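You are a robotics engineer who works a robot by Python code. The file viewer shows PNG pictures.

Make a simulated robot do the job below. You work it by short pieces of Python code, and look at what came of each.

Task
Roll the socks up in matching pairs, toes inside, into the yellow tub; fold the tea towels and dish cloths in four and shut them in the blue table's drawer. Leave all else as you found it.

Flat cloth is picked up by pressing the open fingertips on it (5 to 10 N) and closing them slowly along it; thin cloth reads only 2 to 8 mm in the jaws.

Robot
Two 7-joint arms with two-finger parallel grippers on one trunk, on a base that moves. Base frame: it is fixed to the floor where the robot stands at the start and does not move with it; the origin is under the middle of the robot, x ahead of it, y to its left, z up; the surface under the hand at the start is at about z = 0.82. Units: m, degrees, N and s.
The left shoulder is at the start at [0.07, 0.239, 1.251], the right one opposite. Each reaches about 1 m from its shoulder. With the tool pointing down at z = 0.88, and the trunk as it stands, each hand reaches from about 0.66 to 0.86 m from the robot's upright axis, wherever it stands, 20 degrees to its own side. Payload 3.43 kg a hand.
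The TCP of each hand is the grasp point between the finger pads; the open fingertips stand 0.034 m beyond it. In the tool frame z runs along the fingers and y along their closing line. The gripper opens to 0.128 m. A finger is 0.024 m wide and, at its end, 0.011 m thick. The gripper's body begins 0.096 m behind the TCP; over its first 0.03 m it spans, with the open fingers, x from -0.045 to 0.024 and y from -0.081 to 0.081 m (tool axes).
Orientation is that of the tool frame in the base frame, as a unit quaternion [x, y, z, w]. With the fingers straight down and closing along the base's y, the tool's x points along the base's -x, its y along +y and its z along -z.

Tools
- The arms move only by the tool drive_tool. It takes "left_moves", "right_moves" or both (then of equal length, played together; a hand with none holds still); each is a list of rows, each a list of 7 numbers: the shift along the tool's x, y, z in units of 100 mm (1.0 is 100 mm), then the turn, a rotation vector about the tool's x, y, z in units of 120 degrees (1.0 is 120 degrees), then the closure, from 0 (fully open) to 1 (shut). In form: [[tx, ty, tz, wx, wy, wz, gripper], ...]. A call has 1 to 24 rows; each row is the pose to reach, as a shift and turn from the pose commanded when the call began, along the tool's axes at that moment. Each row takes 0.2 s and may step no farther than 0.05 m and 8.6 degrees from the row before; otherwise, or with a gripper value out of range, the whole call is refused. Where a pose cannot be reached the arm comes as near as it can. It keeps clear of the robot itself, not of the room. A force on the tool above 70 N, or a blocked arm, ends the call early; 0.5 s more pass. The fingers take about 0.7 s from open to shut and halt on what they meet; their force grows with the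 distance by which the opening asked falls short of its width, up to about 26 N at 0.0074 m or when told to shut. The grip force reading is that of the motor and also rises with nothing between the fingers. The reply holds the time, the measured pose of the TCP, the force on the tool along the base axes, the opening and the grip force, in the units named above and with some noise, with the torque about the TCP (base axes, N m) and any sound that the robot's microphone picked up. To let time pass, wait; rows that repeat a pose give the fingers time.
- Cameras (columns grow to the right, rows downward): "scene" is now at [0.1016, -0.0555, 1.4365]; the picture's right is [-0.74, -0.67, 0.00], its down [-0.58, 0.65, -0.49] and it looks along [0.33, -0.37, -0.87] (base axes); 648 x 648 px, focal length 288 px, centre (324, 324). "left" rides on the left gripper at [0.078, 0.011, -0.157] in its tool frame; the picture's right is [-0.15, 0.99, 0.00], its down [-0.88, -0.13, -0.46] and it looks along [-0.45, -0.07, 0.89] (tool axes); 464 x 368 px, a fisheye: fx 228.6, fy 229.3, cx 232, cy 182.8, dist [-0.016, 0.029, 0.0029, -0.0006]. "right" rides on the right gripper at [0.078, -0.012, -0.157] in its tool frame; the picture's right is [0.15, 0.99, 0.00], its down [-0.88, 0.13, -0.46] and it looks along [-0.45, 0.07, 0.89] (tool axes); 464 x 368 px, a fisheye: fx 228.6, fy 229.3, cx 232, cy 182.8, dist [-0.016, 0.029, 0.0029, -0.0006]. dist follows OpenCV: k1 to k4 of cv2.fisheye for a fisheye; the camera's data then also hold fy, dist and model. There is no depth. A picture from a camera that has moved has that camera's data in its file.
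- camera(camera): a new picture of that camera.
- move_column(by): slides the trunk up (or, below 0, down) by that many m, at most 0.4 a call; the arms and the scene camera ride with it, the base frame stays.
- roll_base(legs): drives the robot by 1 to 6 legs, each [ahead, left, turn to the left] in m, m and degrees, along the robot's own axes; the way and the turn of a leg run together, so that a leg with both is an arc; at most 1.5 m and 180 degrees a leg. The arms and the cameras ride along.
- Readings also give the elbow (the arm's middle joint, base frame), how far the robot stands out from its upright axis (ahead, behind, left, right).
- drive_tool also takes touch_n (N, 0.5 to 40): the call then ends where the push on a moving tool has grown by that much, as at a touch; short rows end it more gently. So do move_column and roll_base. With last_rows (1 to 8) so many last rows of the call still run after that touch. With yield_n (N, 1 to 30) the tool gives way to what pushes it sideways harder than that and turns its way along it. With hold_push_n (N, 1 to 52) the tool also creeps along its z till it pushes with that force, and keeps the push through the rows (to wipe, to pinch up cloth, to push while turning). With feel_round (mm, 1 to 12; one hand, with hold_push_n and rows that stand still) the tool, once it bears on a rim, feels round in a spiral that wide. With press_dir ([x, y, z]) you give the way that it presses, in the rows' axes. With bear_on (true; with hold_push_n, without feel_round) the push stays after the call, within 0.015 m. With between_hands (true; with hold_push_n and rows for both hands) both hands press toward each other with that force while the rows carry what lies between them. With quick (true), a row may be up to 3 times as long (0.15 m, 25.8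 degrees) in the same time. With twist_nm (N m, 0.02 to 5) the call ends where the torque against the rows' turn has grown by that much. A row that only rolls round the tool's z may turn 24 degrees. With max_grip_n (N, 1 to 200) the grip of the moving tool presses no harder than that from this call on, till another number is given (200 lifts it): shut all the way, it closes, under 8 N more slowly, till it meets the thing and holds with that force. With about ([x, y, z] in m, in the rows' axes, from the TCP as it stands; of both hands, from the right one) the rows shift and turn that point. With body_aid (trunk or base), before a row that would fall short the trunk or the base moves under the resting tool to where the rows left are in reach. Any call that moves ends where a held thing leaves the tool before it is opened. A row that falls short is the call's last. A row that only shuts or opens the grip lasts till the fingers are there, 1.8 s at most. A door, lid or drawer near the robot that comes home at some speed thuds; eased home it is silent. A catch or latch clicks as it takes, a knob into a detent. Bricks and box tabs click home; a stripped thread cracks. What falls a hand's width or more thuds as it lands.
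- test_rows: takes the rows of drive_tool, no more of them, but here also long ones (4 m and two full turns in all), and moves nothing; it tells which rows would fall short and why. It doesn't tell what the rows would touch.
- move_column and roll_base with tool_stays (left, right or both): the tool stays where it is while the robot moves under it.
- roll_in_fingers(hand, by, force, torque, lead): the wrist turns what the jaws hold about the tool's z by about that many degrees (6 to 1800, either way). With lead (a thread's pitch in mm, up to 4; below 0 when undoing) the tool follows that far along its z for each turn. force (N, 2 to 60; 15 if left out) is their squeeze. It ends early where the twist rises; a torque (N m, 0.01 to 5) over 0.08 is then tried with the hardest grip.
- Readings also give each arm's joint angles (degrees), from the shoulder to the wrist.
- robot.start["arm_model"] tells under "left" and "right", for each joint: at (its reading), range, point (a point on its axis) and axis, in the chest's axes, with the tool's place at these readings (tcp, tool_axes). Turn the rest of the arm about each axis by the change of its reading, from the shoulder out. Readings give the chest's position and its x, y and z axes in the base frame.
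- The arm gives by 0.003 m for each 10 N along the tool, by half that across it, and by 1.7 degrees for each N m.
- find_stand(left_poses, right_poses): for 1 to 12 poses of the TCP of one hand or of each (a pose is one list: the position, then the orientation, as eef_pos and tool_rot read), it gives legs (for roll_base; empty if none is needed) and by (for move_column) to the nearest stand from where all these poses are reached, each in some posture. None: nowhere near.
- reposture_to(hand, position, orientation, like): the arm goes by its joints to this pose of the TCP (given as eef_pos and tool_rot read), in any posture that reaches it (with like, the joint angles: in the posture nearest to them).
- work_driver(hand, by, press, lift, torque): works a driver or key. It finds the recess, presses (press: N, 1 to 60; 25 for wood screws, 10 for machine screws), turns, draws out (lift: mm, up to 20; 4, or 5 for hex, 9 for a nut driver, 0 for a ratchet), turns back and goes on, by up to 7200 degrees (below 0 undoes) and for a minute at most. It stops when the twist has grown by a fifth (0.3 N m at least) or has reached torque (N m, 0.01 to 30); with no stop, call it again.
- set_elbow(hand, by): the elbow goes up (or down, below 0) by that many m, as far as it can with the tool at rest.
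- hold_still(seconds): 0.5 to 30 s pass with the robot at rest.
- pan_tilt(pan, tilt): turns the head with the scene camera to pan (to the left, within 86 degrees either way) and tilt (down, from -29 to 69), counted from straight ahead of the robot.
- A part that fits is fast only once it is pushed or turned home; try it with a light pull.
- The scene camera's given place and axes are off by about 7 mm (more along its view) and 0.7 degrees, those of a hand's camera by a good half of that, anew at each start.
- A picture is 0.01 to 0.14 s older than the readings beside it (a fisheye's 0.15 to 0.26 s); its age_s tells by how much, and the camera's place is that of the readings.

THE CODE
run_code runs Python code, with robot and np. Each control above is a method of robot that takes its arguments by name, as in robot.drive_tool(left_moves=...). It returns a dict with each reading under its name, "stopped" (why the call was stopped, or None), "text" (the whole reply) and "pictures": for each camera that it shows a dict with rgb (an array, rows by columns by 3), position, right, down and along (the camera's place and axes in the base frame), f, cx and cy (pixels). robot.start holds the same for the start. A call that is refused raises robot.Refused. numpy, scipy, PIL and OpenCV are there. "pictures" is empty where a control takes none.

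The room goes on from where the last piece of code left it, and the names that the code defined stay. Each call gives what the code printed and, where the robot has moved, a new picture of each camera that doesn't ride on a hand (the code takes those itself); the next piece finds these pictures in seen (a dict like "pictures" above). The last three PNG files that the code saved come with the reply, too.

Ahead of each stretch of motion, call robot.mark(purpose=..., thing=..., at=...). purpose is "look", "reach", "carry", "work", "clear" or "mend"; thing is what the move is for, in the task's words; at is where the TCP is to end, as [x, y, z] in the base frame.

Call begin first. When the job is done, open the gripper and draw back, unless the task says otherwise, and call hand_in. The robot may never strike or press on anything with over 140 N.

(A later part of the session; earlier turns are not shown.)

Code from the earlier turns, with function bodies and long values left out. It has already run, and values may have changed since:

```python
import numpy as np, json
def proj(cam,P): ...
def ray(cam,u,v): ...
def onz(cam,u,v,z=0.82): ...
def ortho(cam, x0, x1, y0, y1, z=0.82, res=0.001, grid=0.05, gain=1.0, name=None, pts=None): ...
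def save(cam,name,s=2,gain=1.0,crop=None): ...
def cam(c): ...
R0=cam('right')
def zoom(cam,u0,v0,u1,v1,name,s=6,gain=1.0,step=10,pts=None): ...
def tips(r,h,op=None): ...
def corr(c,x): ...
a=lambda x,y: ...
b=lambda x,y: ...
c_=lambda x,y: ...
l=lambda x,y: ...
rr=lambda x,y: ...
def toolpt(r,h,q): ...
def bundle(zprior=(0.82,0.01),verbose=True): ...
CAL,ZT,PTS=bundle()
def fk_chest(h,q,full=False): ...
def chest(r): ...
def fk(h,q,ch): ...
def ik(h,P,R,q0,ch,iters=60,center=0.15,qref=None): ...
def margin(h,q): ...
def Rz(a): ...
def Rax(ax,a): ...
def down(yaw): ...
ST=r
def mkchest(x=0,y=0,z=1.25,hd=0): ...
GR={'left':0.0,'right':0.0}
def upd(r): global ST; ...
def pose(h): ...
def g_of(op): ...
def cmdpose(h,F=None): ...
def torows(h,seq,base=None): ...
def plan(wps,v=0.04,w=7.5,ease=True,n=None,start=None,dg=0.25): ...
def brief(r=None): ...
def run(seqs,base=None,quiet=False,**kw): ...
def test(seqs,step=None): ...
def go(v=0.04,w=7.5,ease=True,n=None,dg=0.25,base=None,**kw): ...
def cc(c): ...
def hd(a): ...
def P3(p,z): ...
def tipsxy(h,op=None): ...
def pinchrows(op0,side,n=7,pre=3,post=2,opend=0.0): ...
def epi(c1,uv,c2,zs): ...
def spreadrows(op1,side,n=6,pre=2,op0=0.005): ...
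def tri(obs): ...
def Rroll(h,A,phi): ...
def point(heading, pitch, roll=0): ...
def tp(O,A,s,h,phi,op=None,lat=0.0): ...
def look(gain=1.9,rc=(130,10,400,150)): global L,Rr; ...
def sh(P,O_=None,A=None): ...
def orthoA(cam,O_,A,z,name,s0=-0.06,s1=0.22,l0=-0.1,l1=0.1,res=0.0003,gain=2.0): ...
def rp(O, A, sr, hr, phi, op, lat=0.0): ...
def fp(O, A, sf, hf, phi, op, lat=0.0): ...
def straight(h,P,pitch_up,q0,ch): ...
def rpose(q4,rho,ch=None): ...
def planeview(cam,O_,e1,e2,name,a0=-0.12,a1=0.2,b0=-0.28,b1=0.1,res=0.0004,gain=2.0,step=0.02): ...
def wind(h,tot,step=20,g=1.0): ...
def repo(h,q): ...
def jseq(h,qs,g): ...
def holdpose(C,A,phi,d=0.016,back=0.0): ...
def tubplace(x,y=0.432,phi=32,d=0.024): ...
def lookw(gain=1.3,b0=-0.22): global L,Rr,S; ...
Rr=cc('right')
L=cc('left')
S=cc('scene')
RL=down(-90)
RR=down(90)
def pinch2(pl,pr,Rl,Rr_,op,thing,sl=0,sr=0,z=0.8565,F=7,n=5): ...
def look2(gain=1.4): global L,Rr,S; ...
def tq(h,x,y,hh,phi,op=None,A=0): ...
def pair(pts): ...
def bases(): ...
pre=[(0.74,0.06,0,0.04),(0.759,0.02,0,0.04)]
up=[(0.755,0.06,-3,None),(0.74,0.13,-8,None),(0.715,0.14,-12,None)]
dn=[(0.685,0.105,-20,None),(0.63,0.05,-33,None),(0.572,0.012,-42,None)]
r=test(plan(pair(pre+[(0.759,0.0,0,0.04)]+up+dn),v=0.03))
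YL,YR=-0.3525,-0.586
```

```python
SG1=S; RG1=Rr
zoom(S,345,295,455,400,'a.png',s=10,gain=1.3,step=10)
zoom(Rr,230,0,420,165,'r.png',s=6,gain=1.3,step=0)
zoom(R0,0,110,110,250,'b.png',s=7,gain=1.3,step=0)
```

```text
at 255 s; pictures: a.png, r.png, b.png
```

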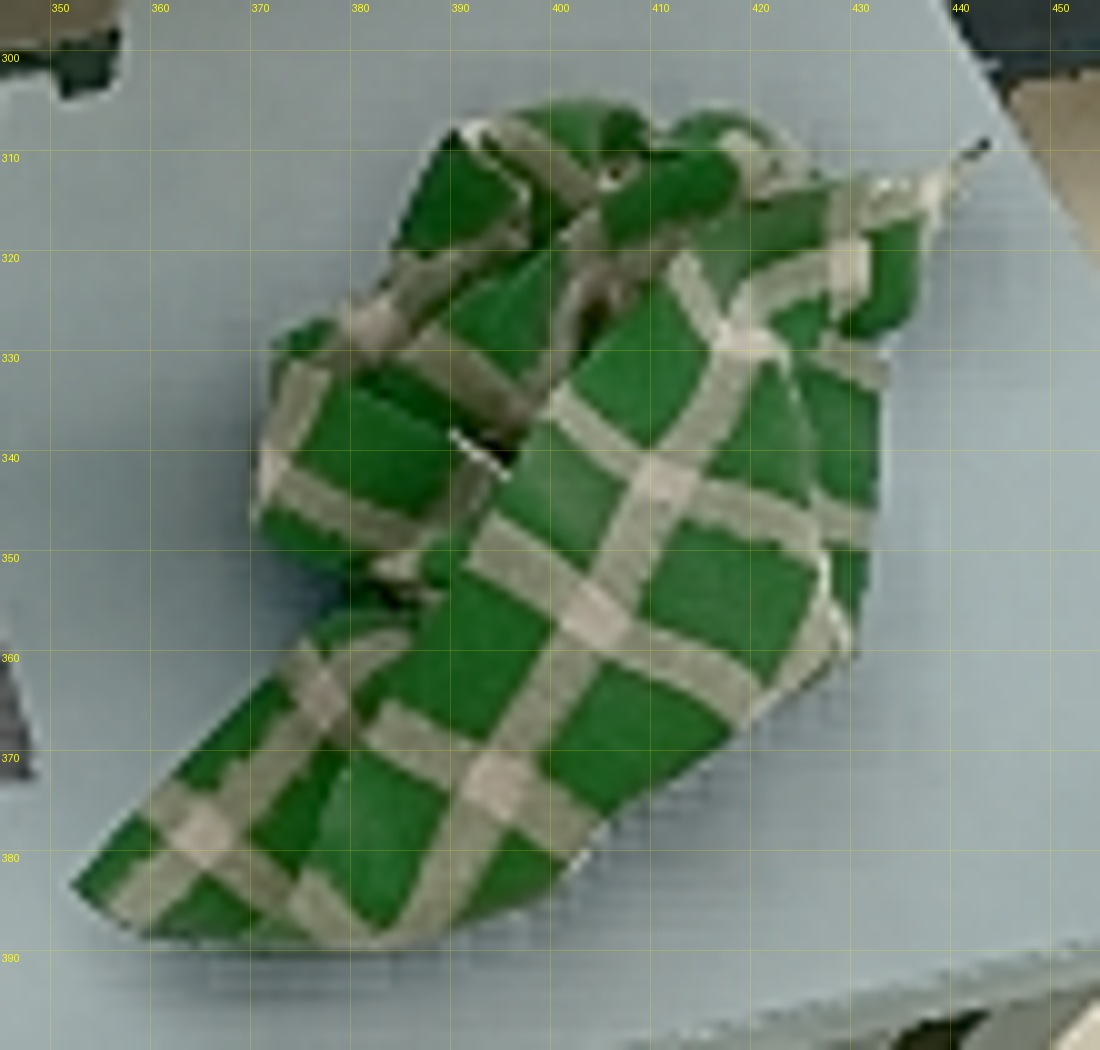

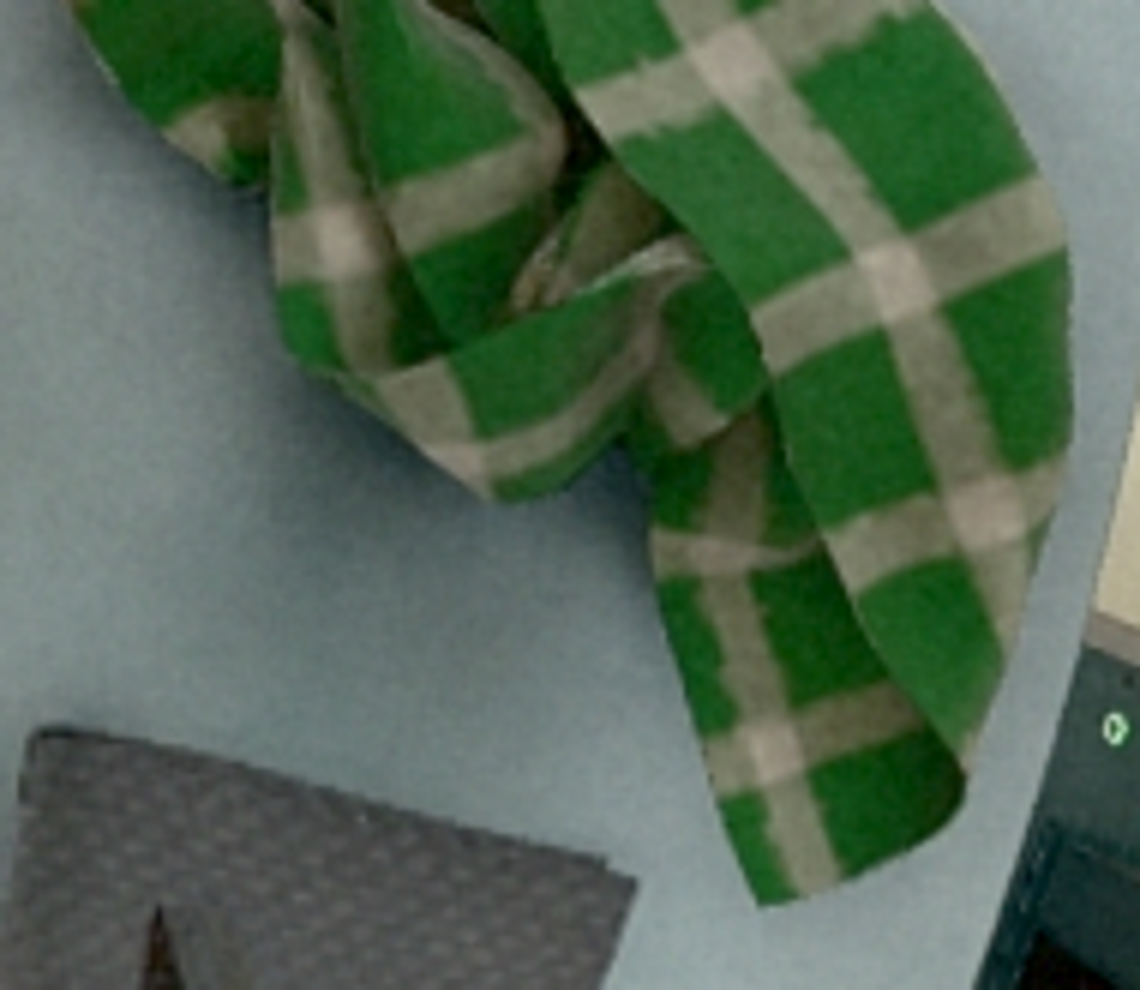

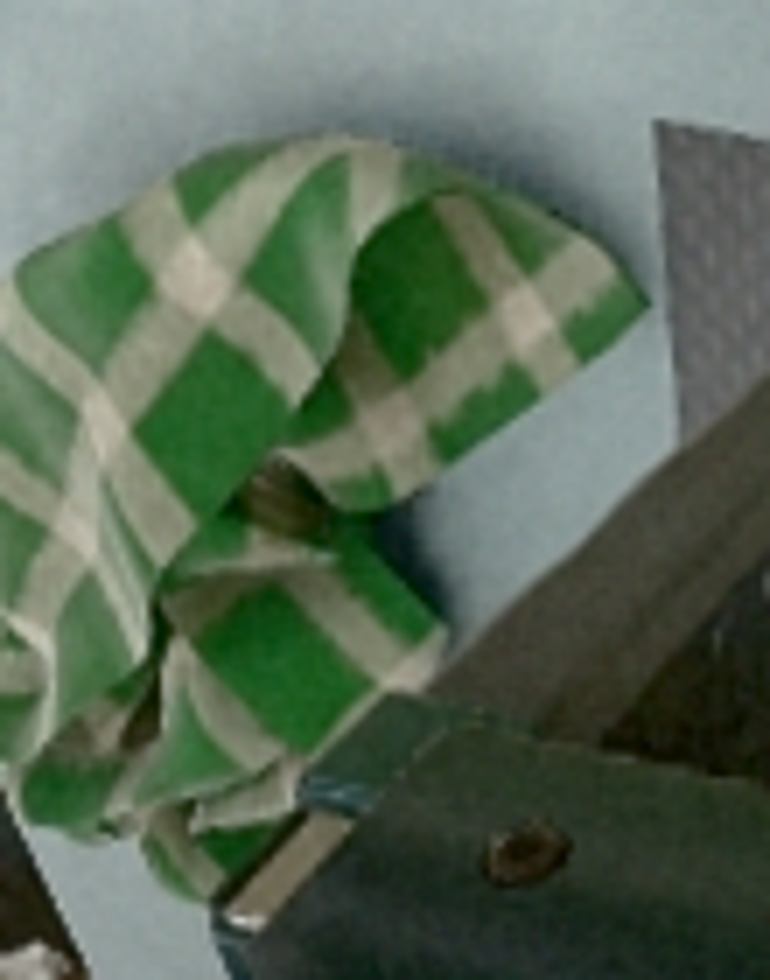

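```python
robot.mark(purpose="reach", thing="green tea towel", at=[0.485,-0.875,0.88])
sq=plan(dict(left=[([0.38,-0.575,0.95],down(-110),0.04)],right=[([0.49,-0.84,0.985],down(90),0.05)]),v=0.04); r=test(sq)
if 'fall short' not in r['text']: run(sq)
look2(1.3)
```

```text
8 rows: every row is in reach
left [0.3807, -0.5758, 0.95] z [-0.  0. -1.] y [ 0.94 -0.34 -0.  ] F [0.3, -1.1, 0.8] op 0.0381 gf 0.0 q [92.5, 1.5, -102.4, 111.5, 87.8, -77.5, 0.3]
right [0.4902, -0.8407, 0.9839] z [ 0.    0.01 -1.  ] y [-1. -0. -0.] F [-0.6, 0.0, 1.0] op 0.0495 gf 0.1 q [90.8, 63.6, -95.4, 114.7, 88.3, -85.0, -39.0]
t 257.1 stopped None ["left joints allow a turn about the tool's z of: [170.0, -170.0]", "right joints allow a turn about the tool's z of: [210.0, -130.0]"]
at 257 s; pictures: scene, l.png, r.png
```

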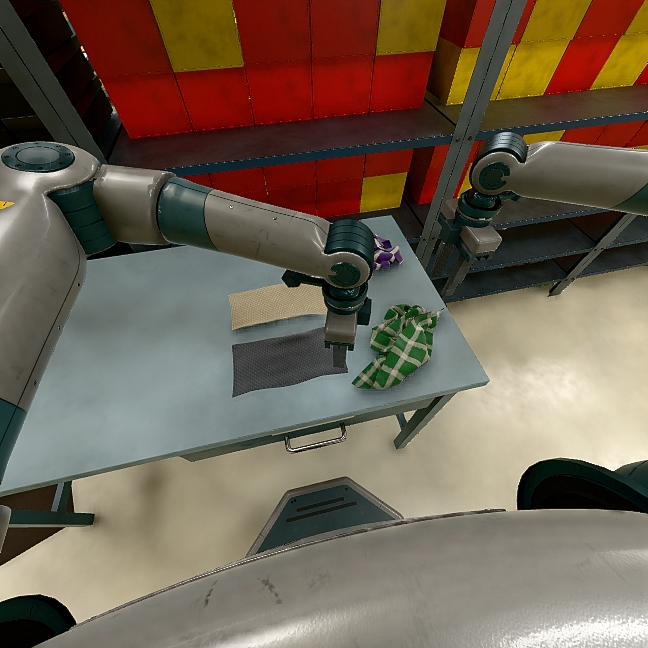

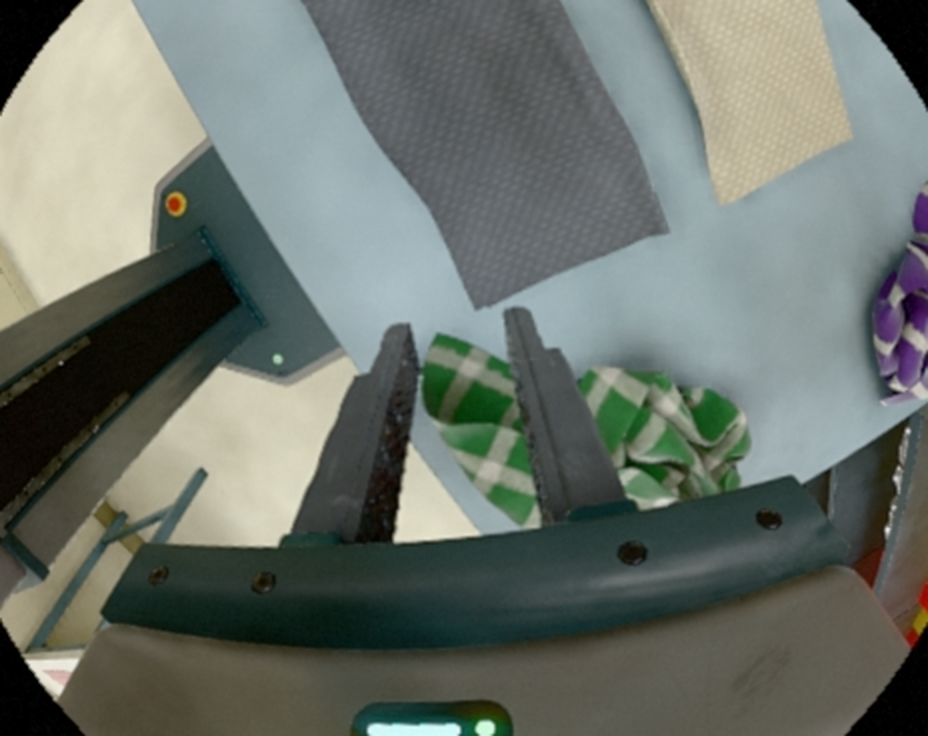

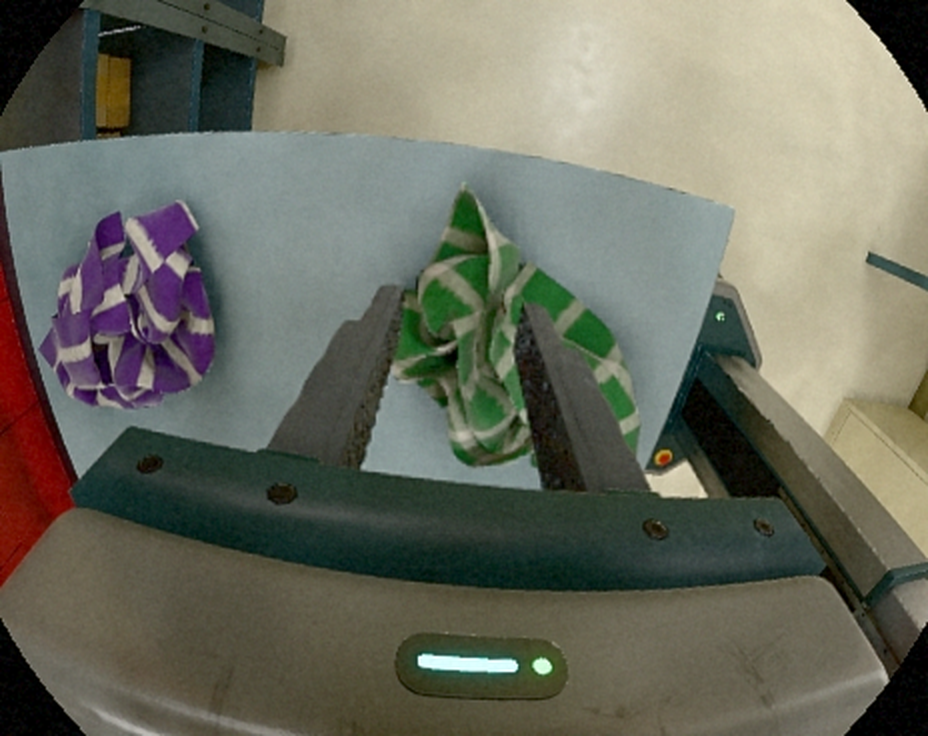

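```python
RG2=Rr; LG2=L
zoom(Rr,180,80,330,245,'r.png',s=7,gain=1.3,step=10)
zoom(Rr,10,85,125,215,'b.png',s=8,gain=1.3,step=10)
print('B',tri([(SG1,(444,309)),(Rr,(232.3,91.5))]))
print('A',tri([(SG1,(352,383.4)),(L,(219,166.5)),(RG1,(230+759/6,906/6))]))
```

```text
B (array([ 0.49513656, -0.88933884,  0.84665428]), [array([-0., -0.]), array([ 0.1, -0. ])])
A (array([ 0.3507641, -0.598979 ,  0.8285644]), [array([0.1, 0.2]), array([ 1.3, -0.6]), array([0.9, 0.6])])
at 257 s; pictures: r.png, b.png
```

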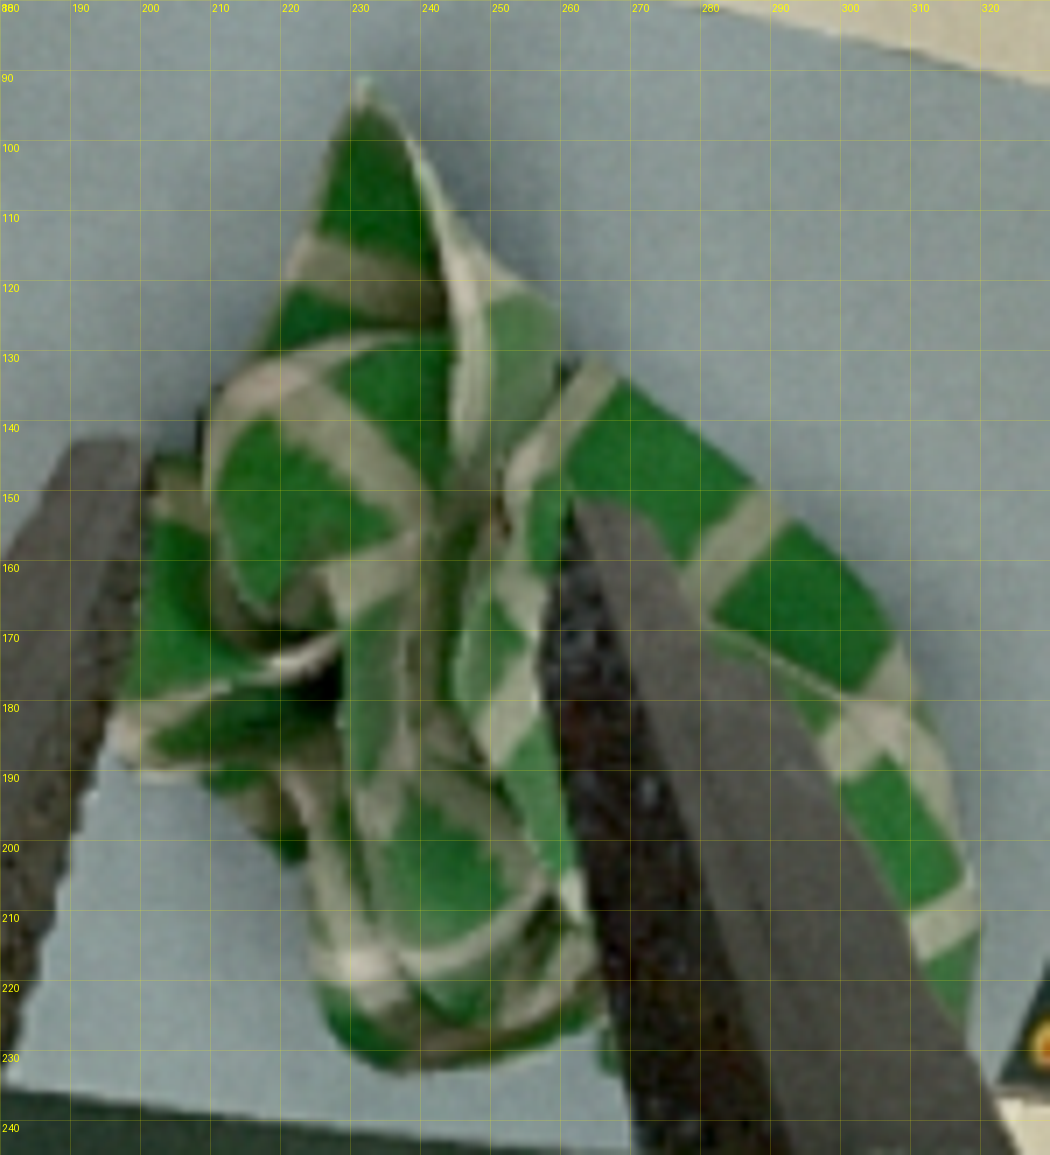

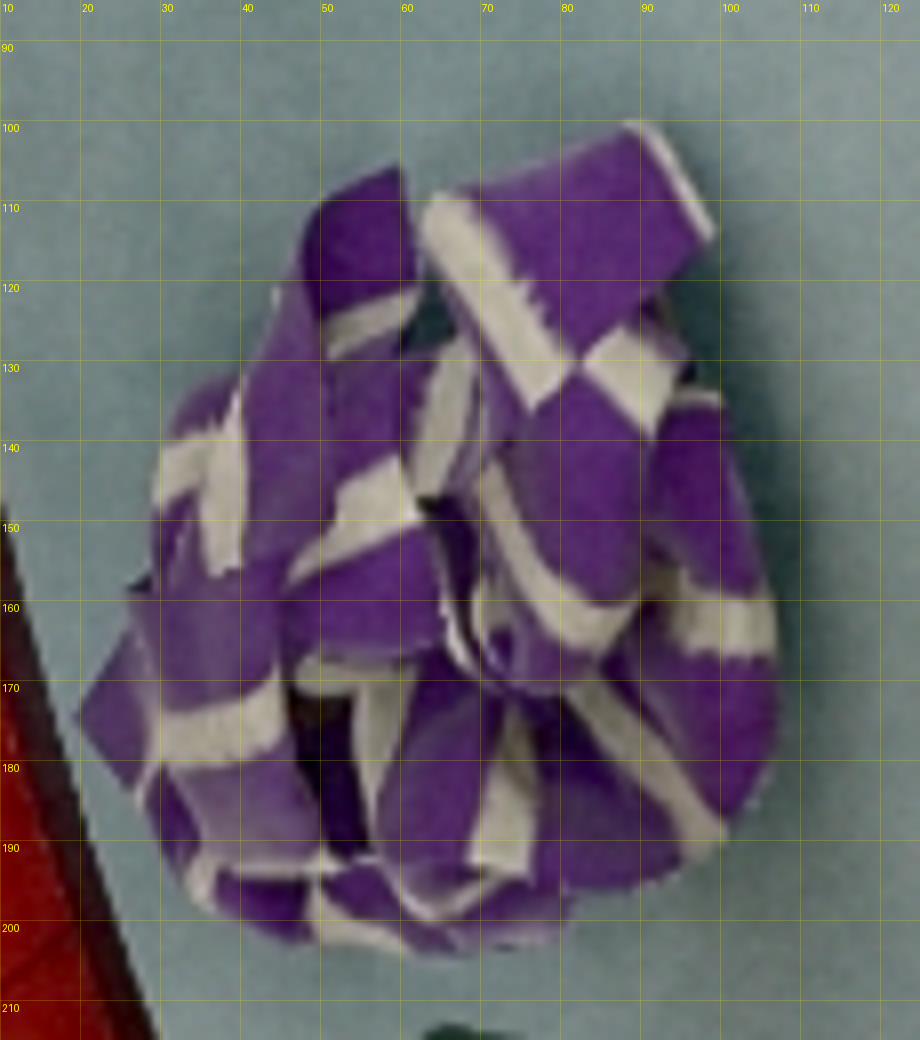

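```python
pA=np.array([0.361,-0.631]); pB=np.array([0.490,-0.874])
RA=down(-125); RB=down(110)
sq=plan(dict(left=[(P3(pA,0.895),RA,0.045)],right=[(P3(pB,0.915),RB,0.06)]),v=0.03); r=test(sq)
if 'fall short' not in r['text']: run(sq)
look2(1.3)
zoom(L,150,90,330,260,'l.png',s=5,gain=1.3,step=0,pts=[proj(L,P3(q,0.824)) for q in tipsxy('left')])
zoom(Rr,150,70,330,260,'r.png',s=5,gain=1.3,step=10,pts=[proj(Rr,P3(q,0.824)) for q in tipsxy('right')])
```

```text
4 rows: every row is in reach
left [0.361, -0.6304, 0.8955] z [ 0.  0. -1.] y [ 0.82 -0.58  0.  ] F [0.2, -0.8, 0.3] op 0.0441 gf 0.0 q [87.3, -6.9, -106.7, 104.3, 82.8, -74.8, -12.5]
right [0.4895, -0.8738, 0.9153] z [-0. -0. -1.] y [-0.94 -0.34  0.  ] F [-0.2, -0.5, 1.1] op 0.0585 gf 0.1 q [83.9, 65.1, -98.1, 111.0, 82.2, -78.3, -62.9]
t 259.6 stopped None ["left joints allow a turn about the tool's z of: [160.0, -200.0]", "right joints allow a turn about the tool's z of: [230.0, -100.0]"]
at 260 s; pictures: scene, l.png, r.png
```

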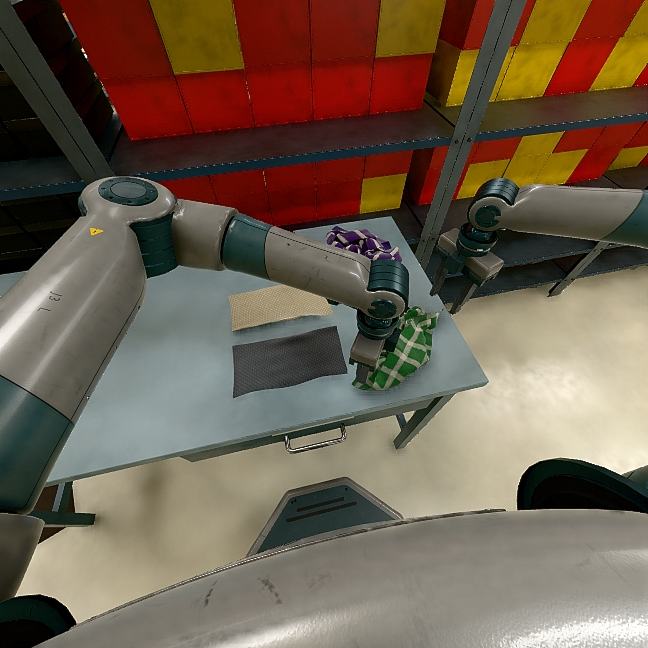

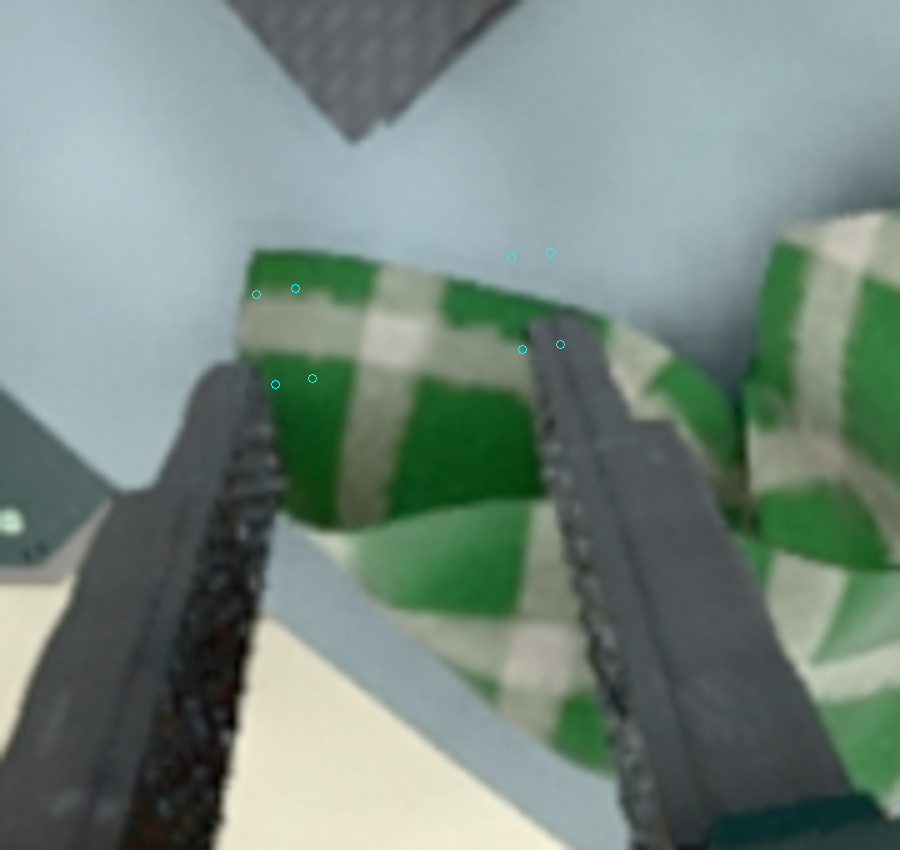

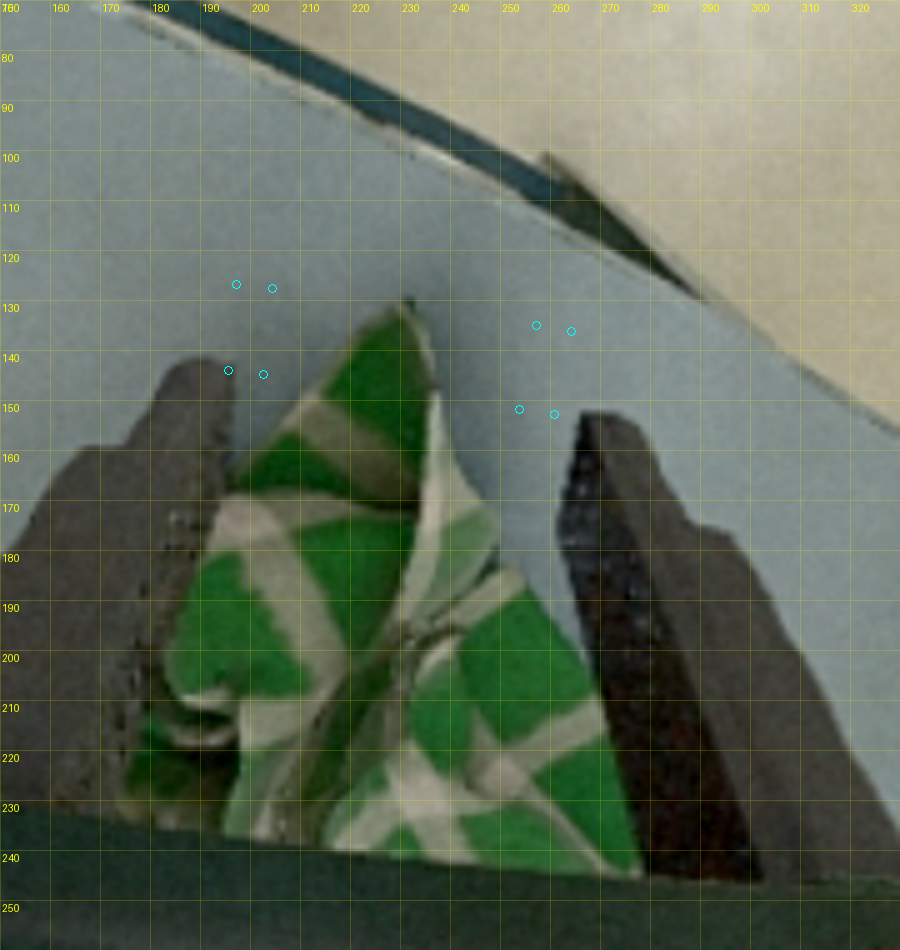

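```python
RA=down(-131); pA2=pA+0.006*hd(-125)
pB2=np.array([0.490,-0.872])
r=pinch2(pA2[:2] if len(pA2)>2 else pA2,pB2,RA,RB,0.045,"green tea towel",z=0.856,F=6) if False else None
```

```text
Traceback (most recent call last):
  File "code75", line 2, in <module>
    RA=down(-131); pA2=pA+0.006*hd(-125)
                       ~~^~~~~~~~~~~~~~~
ValueError: operands could not be broadcast together with shapes (2,) (3,)
at 260 s; pictures: none, as the robot has not moved
```

```python
RA=down(-131); pA2=pA+0.006*hd(-125)[:2]; pB2=np.array([0.490,-0.872])
robot.mark(purpose="reach", thing="green tea towel", at=list(P3(pA2,0.856)))
go(left=[(P3(pA2,0.875),RA,0.045),(P3(pA2,0.8565),RA,0.045)],right=[(P3(pB2,0.875),RB,0.06),(P3(pB2,0.8565),RB,0.06)],v=0.02,quiet=True)
robot.mark(purpose="work", thing="green tea towel", at=list(P3(pA2,0.856)))
r=upd(robot.drive_tool(left_moves=pinchrows(0.045,0,n=6,pre=3),right_moves=pinchrows(0.06,0,n=6,pre=3),hold_push_n=6)); GR['left']=GR['right']=1.; brief()
look2(1.3)
```

```text
left [0.3575, -0.6359, 0.8559] z [-0. -0. -1.] y [ 0.76 -0.65 -0.  ] F [-0.3, -0.9, 6.6] op 0.0027 gf 19.3 q [83.7, -8.1, -109.6, 101.3, 79.7, -73.0, -18.7]
right [0.49, -0.8721, 0.8536] z [-0.  0. -1.] y [-0.94 -0.35  0.  ] F [-1.1, -1.2, 5.0] op 0.0024 gf 4.0 q [77.3, 63.1, -99.1, 107.5, 77.8, -72.5, -63.6]
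t 269.7 stopped None ['left_mean force: [-0.14, -0.93, 5.73]', 'right_mean force: [-1.29, -0.89, 5.67]', "left joints allow a turn about the tool's z of: [150.0, -210.0]", "right joints allow a turn about the tool's z of: [240.0, -110.0]"]
at 270 s; pictures: scene, l.png, r.png
```

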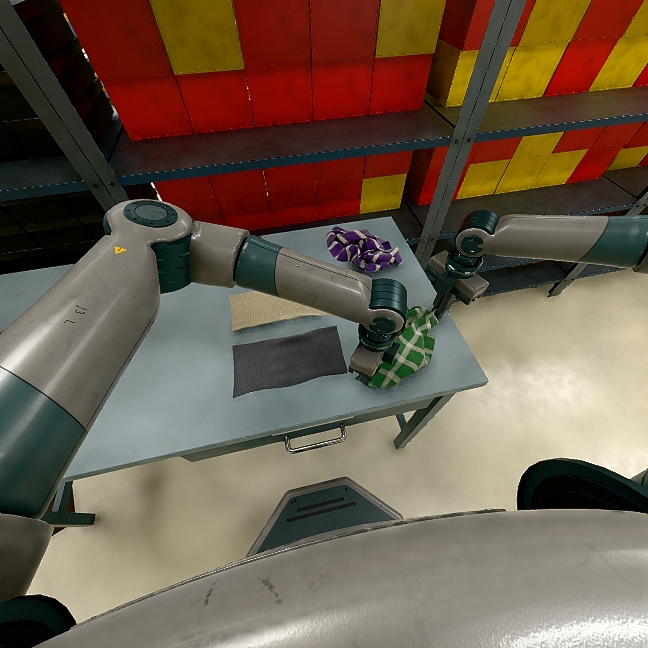

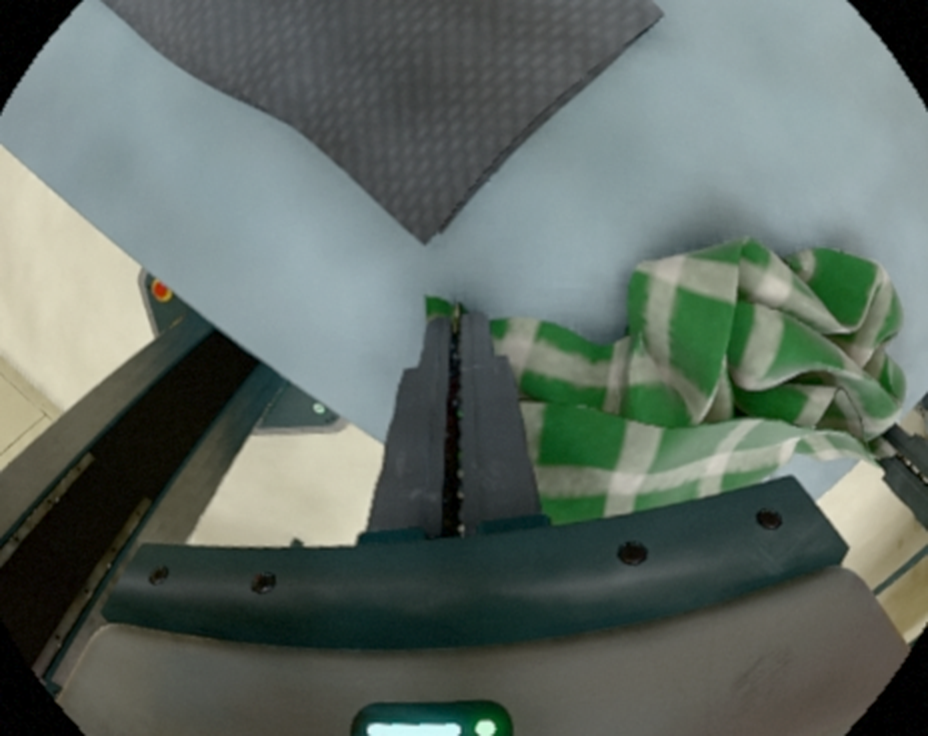

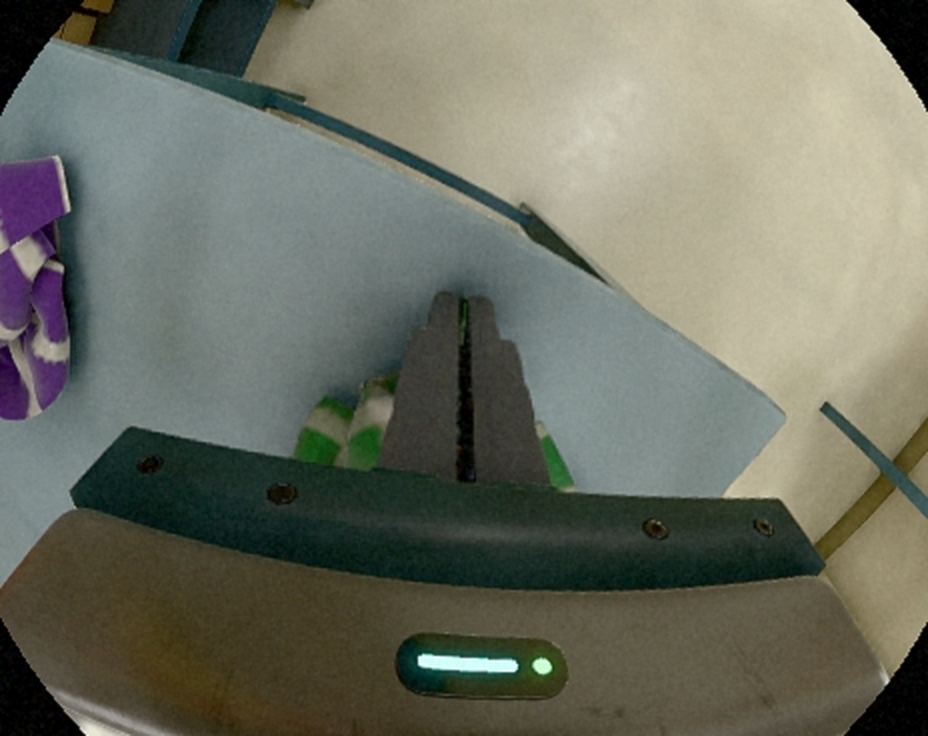

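```python
robot.mark(purpose="work", thing="green tea towel", at=[0.44,-0.63,1.15])
sq=plan(dict(left=[([0.365,-0.636,0.93],down(-120),None),([0.43,-0.63,1.15],Rroll('left',0,-15),None)],right=[([0.485,-0.875,0.93],down(105),None),([0.44,-0.92,1.15],Rroll('right',0,-15),None)]),v=0.035); r=test(sq)
if 'fall short' not in r['text']: run(sq,base=bases())
look2(1.3); zoom(S,300,120,560,420,'a.png',s=4,gain=1.3,step=0)
```

```text
10 rows: every row is in reach
left [0.4307, -0.6305, 1.1494] z [ 0.26  0.   -0.97] y [ 0.97 -0.    0.26] F [0.7, -2.8, -0.5] op 0.0027 gf 19.9 q [110.2, -3.9, -89.2, 102.8, 94.9, -89.3, 16.7]
right [0.4398, -0.92, 1.1496] z [ 0.26 -0.   -0.97] y [-0.97  0.01 -0.26] F [0.1, 0.6, 0.8] op 0.0024 gf 3.5 q [102.6, 79.9, -81.0, 124.6, 93.1, -95.8, -45.0]
t 272.3 stopped None ["left joints allow a turn about the tool's z of: [180.0, -170.0]", "right joints allow a turn about the tool's z of: [210.0, -120.0]"]
at 274 s; pictures: scene, l.png, r.png, a.png
```

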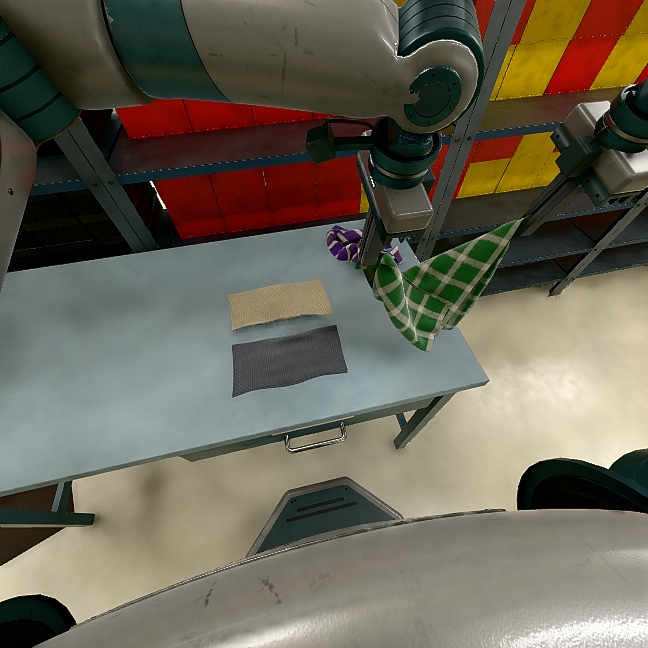

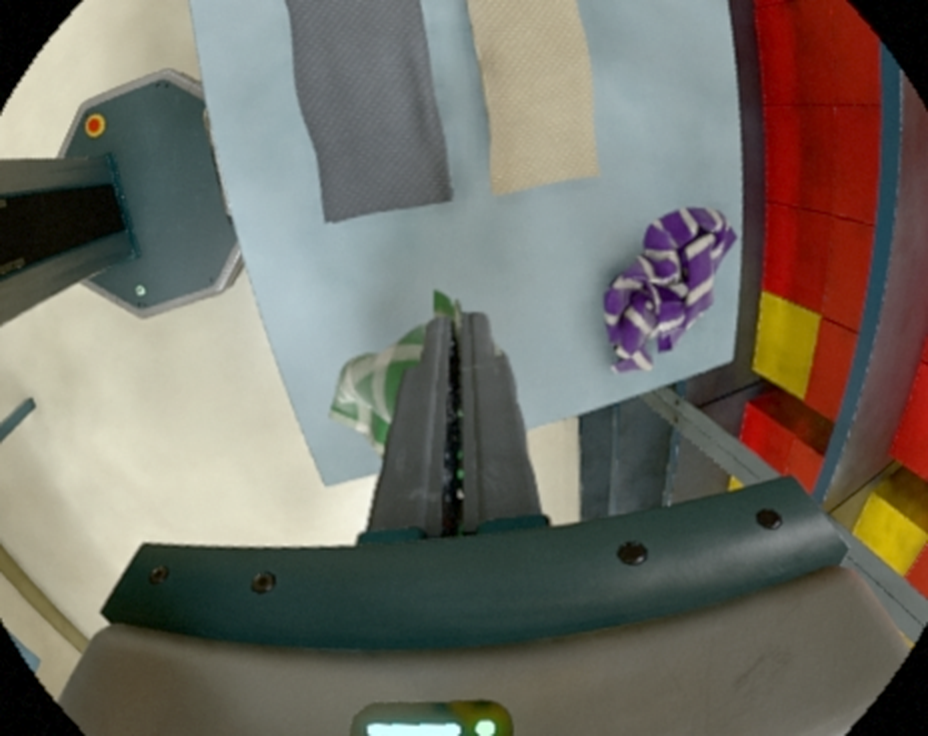

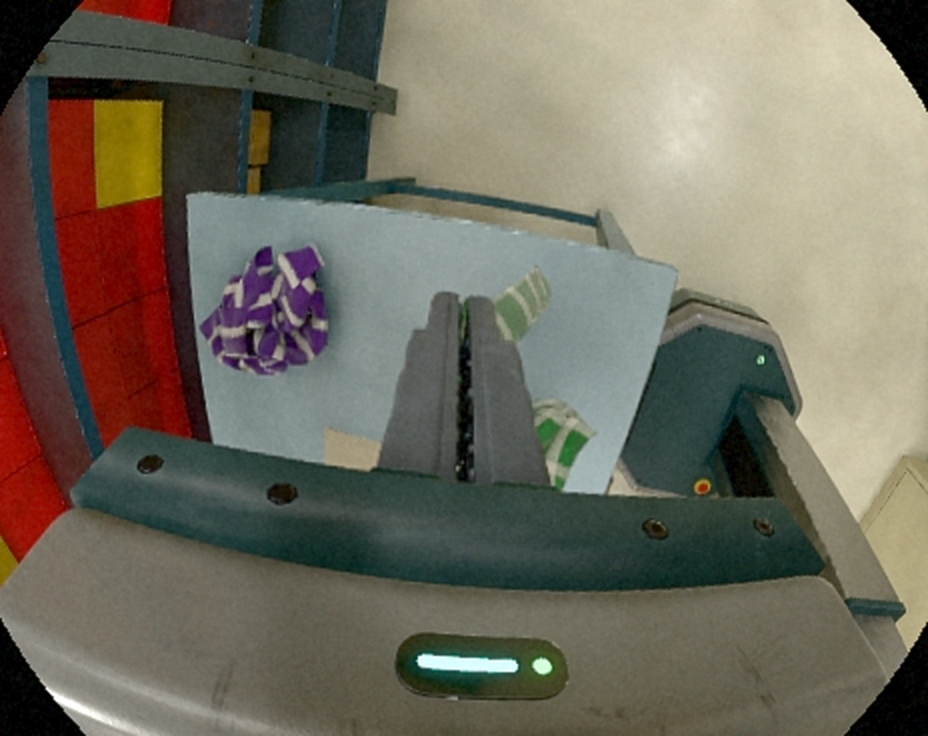

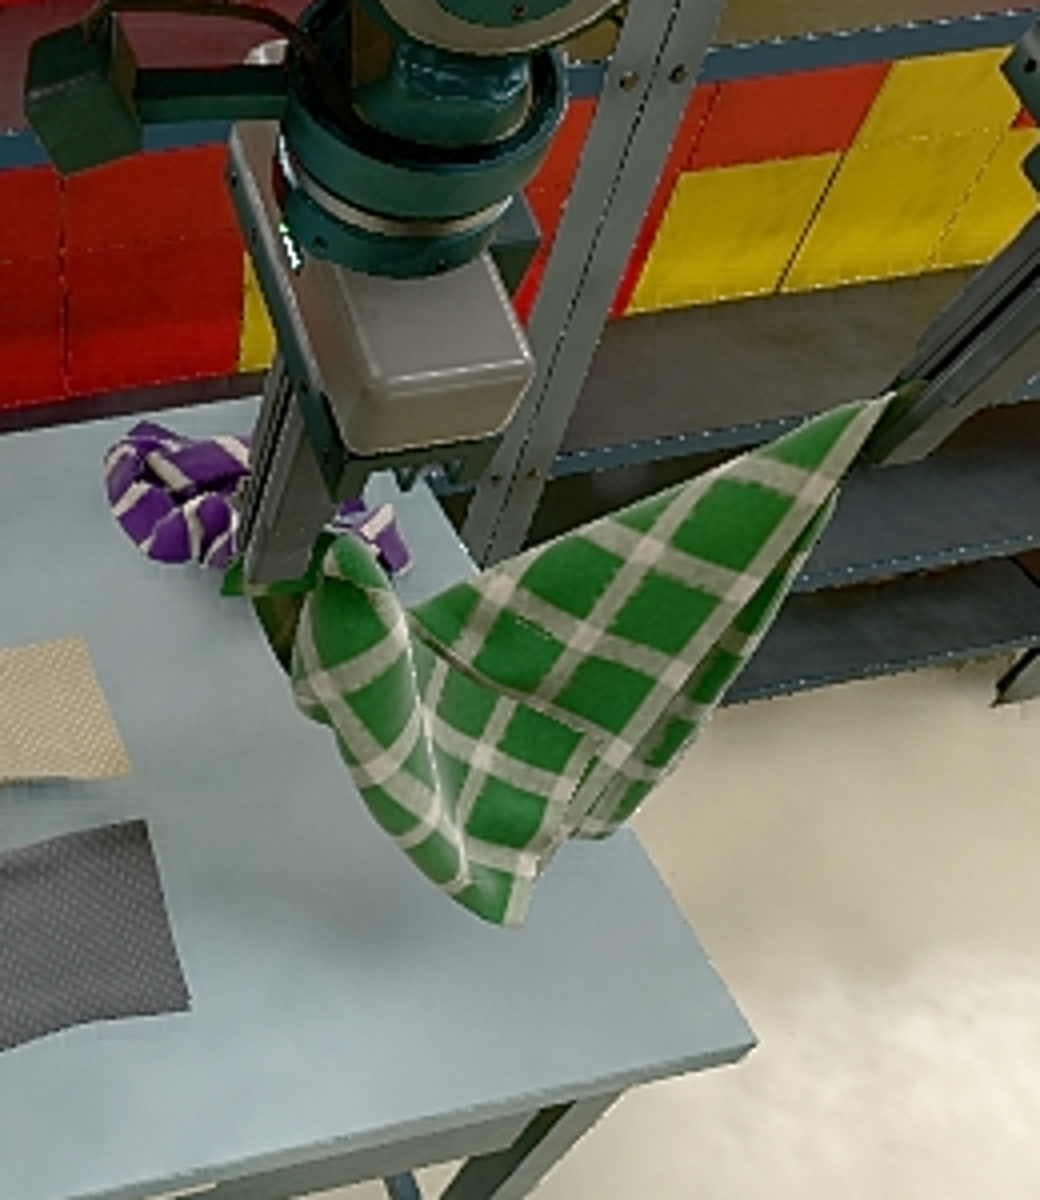

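```python
print(tri([(S,(300+515/4,120+925/4)),(L,(166,208)),(Rr,(297.5,216))]))
print(tri([(S,(300+600/4,120+840/4)),(Rr,(269,134))]))
b=np.array(ST['robot x, y, heading'][:2])
RLh=Rroll('left',0,-15); RRh=Rroll('right',0,-15)
sq=plan(dict(left=[([0.43,-0.56,1.19],RLh,None),([0.43,b[1]+0.20,1.19],RLh,None)],right=[([0.43,-0.90,1.19],RRh,None),([0.43,b[1]-0.20,1.19],RRh,None)]),v=0.035); r=test(sq)
```

```text
(array([ 0.34362999, -0.7597995 ,  0.92274861]), [array([0.9, 1.1]), array([0.6, 0.1]), array([-1. ,  0.6])])
(array([ 0.43437833, -0.88249412,  0.83453649]), [array([-0.1, -0.1]), array([ 0.2, -0. ])])
12 rows: every row is in reach
at 274 s; pictures: scene
```

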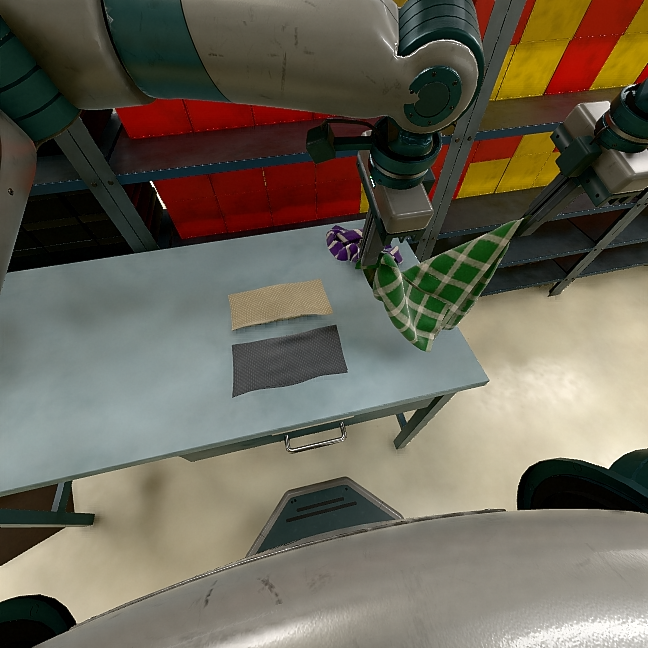

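```python
import inspect
brief()
look2(1.0)
save(S,'s.png')
```

```text
left [0.4307, -0.6305, 1.1494] z [ 0.26  0.   -0.97] y [ 0.97 -0.    0.26] F [0.7, -2.8, -0.5] op 0.0027 gf 19.9 q [110.2, -3.9, -89.2, 102.8, 94.9, -89.3, 16.7]
right [0.4398, -0.92, 1.1496] z [ 0.26 -0.   -0.97] y [-0.97  0.01 -0.26] F [0.1, 0.6, 0.8] op 0.0024 gf 3.5 q [102.6, 79.9, -81.0, 124.6, 93.1, -95.8, -45.0]
t 272.3 stopped None ["left joints allow a turn about the tool's z of: [180.0, -170.0]", "right joints allow a turn about the tool's z of: [210.0, -120.0]"]
at 274 s; pictures: l.png, r.png, s.png
```

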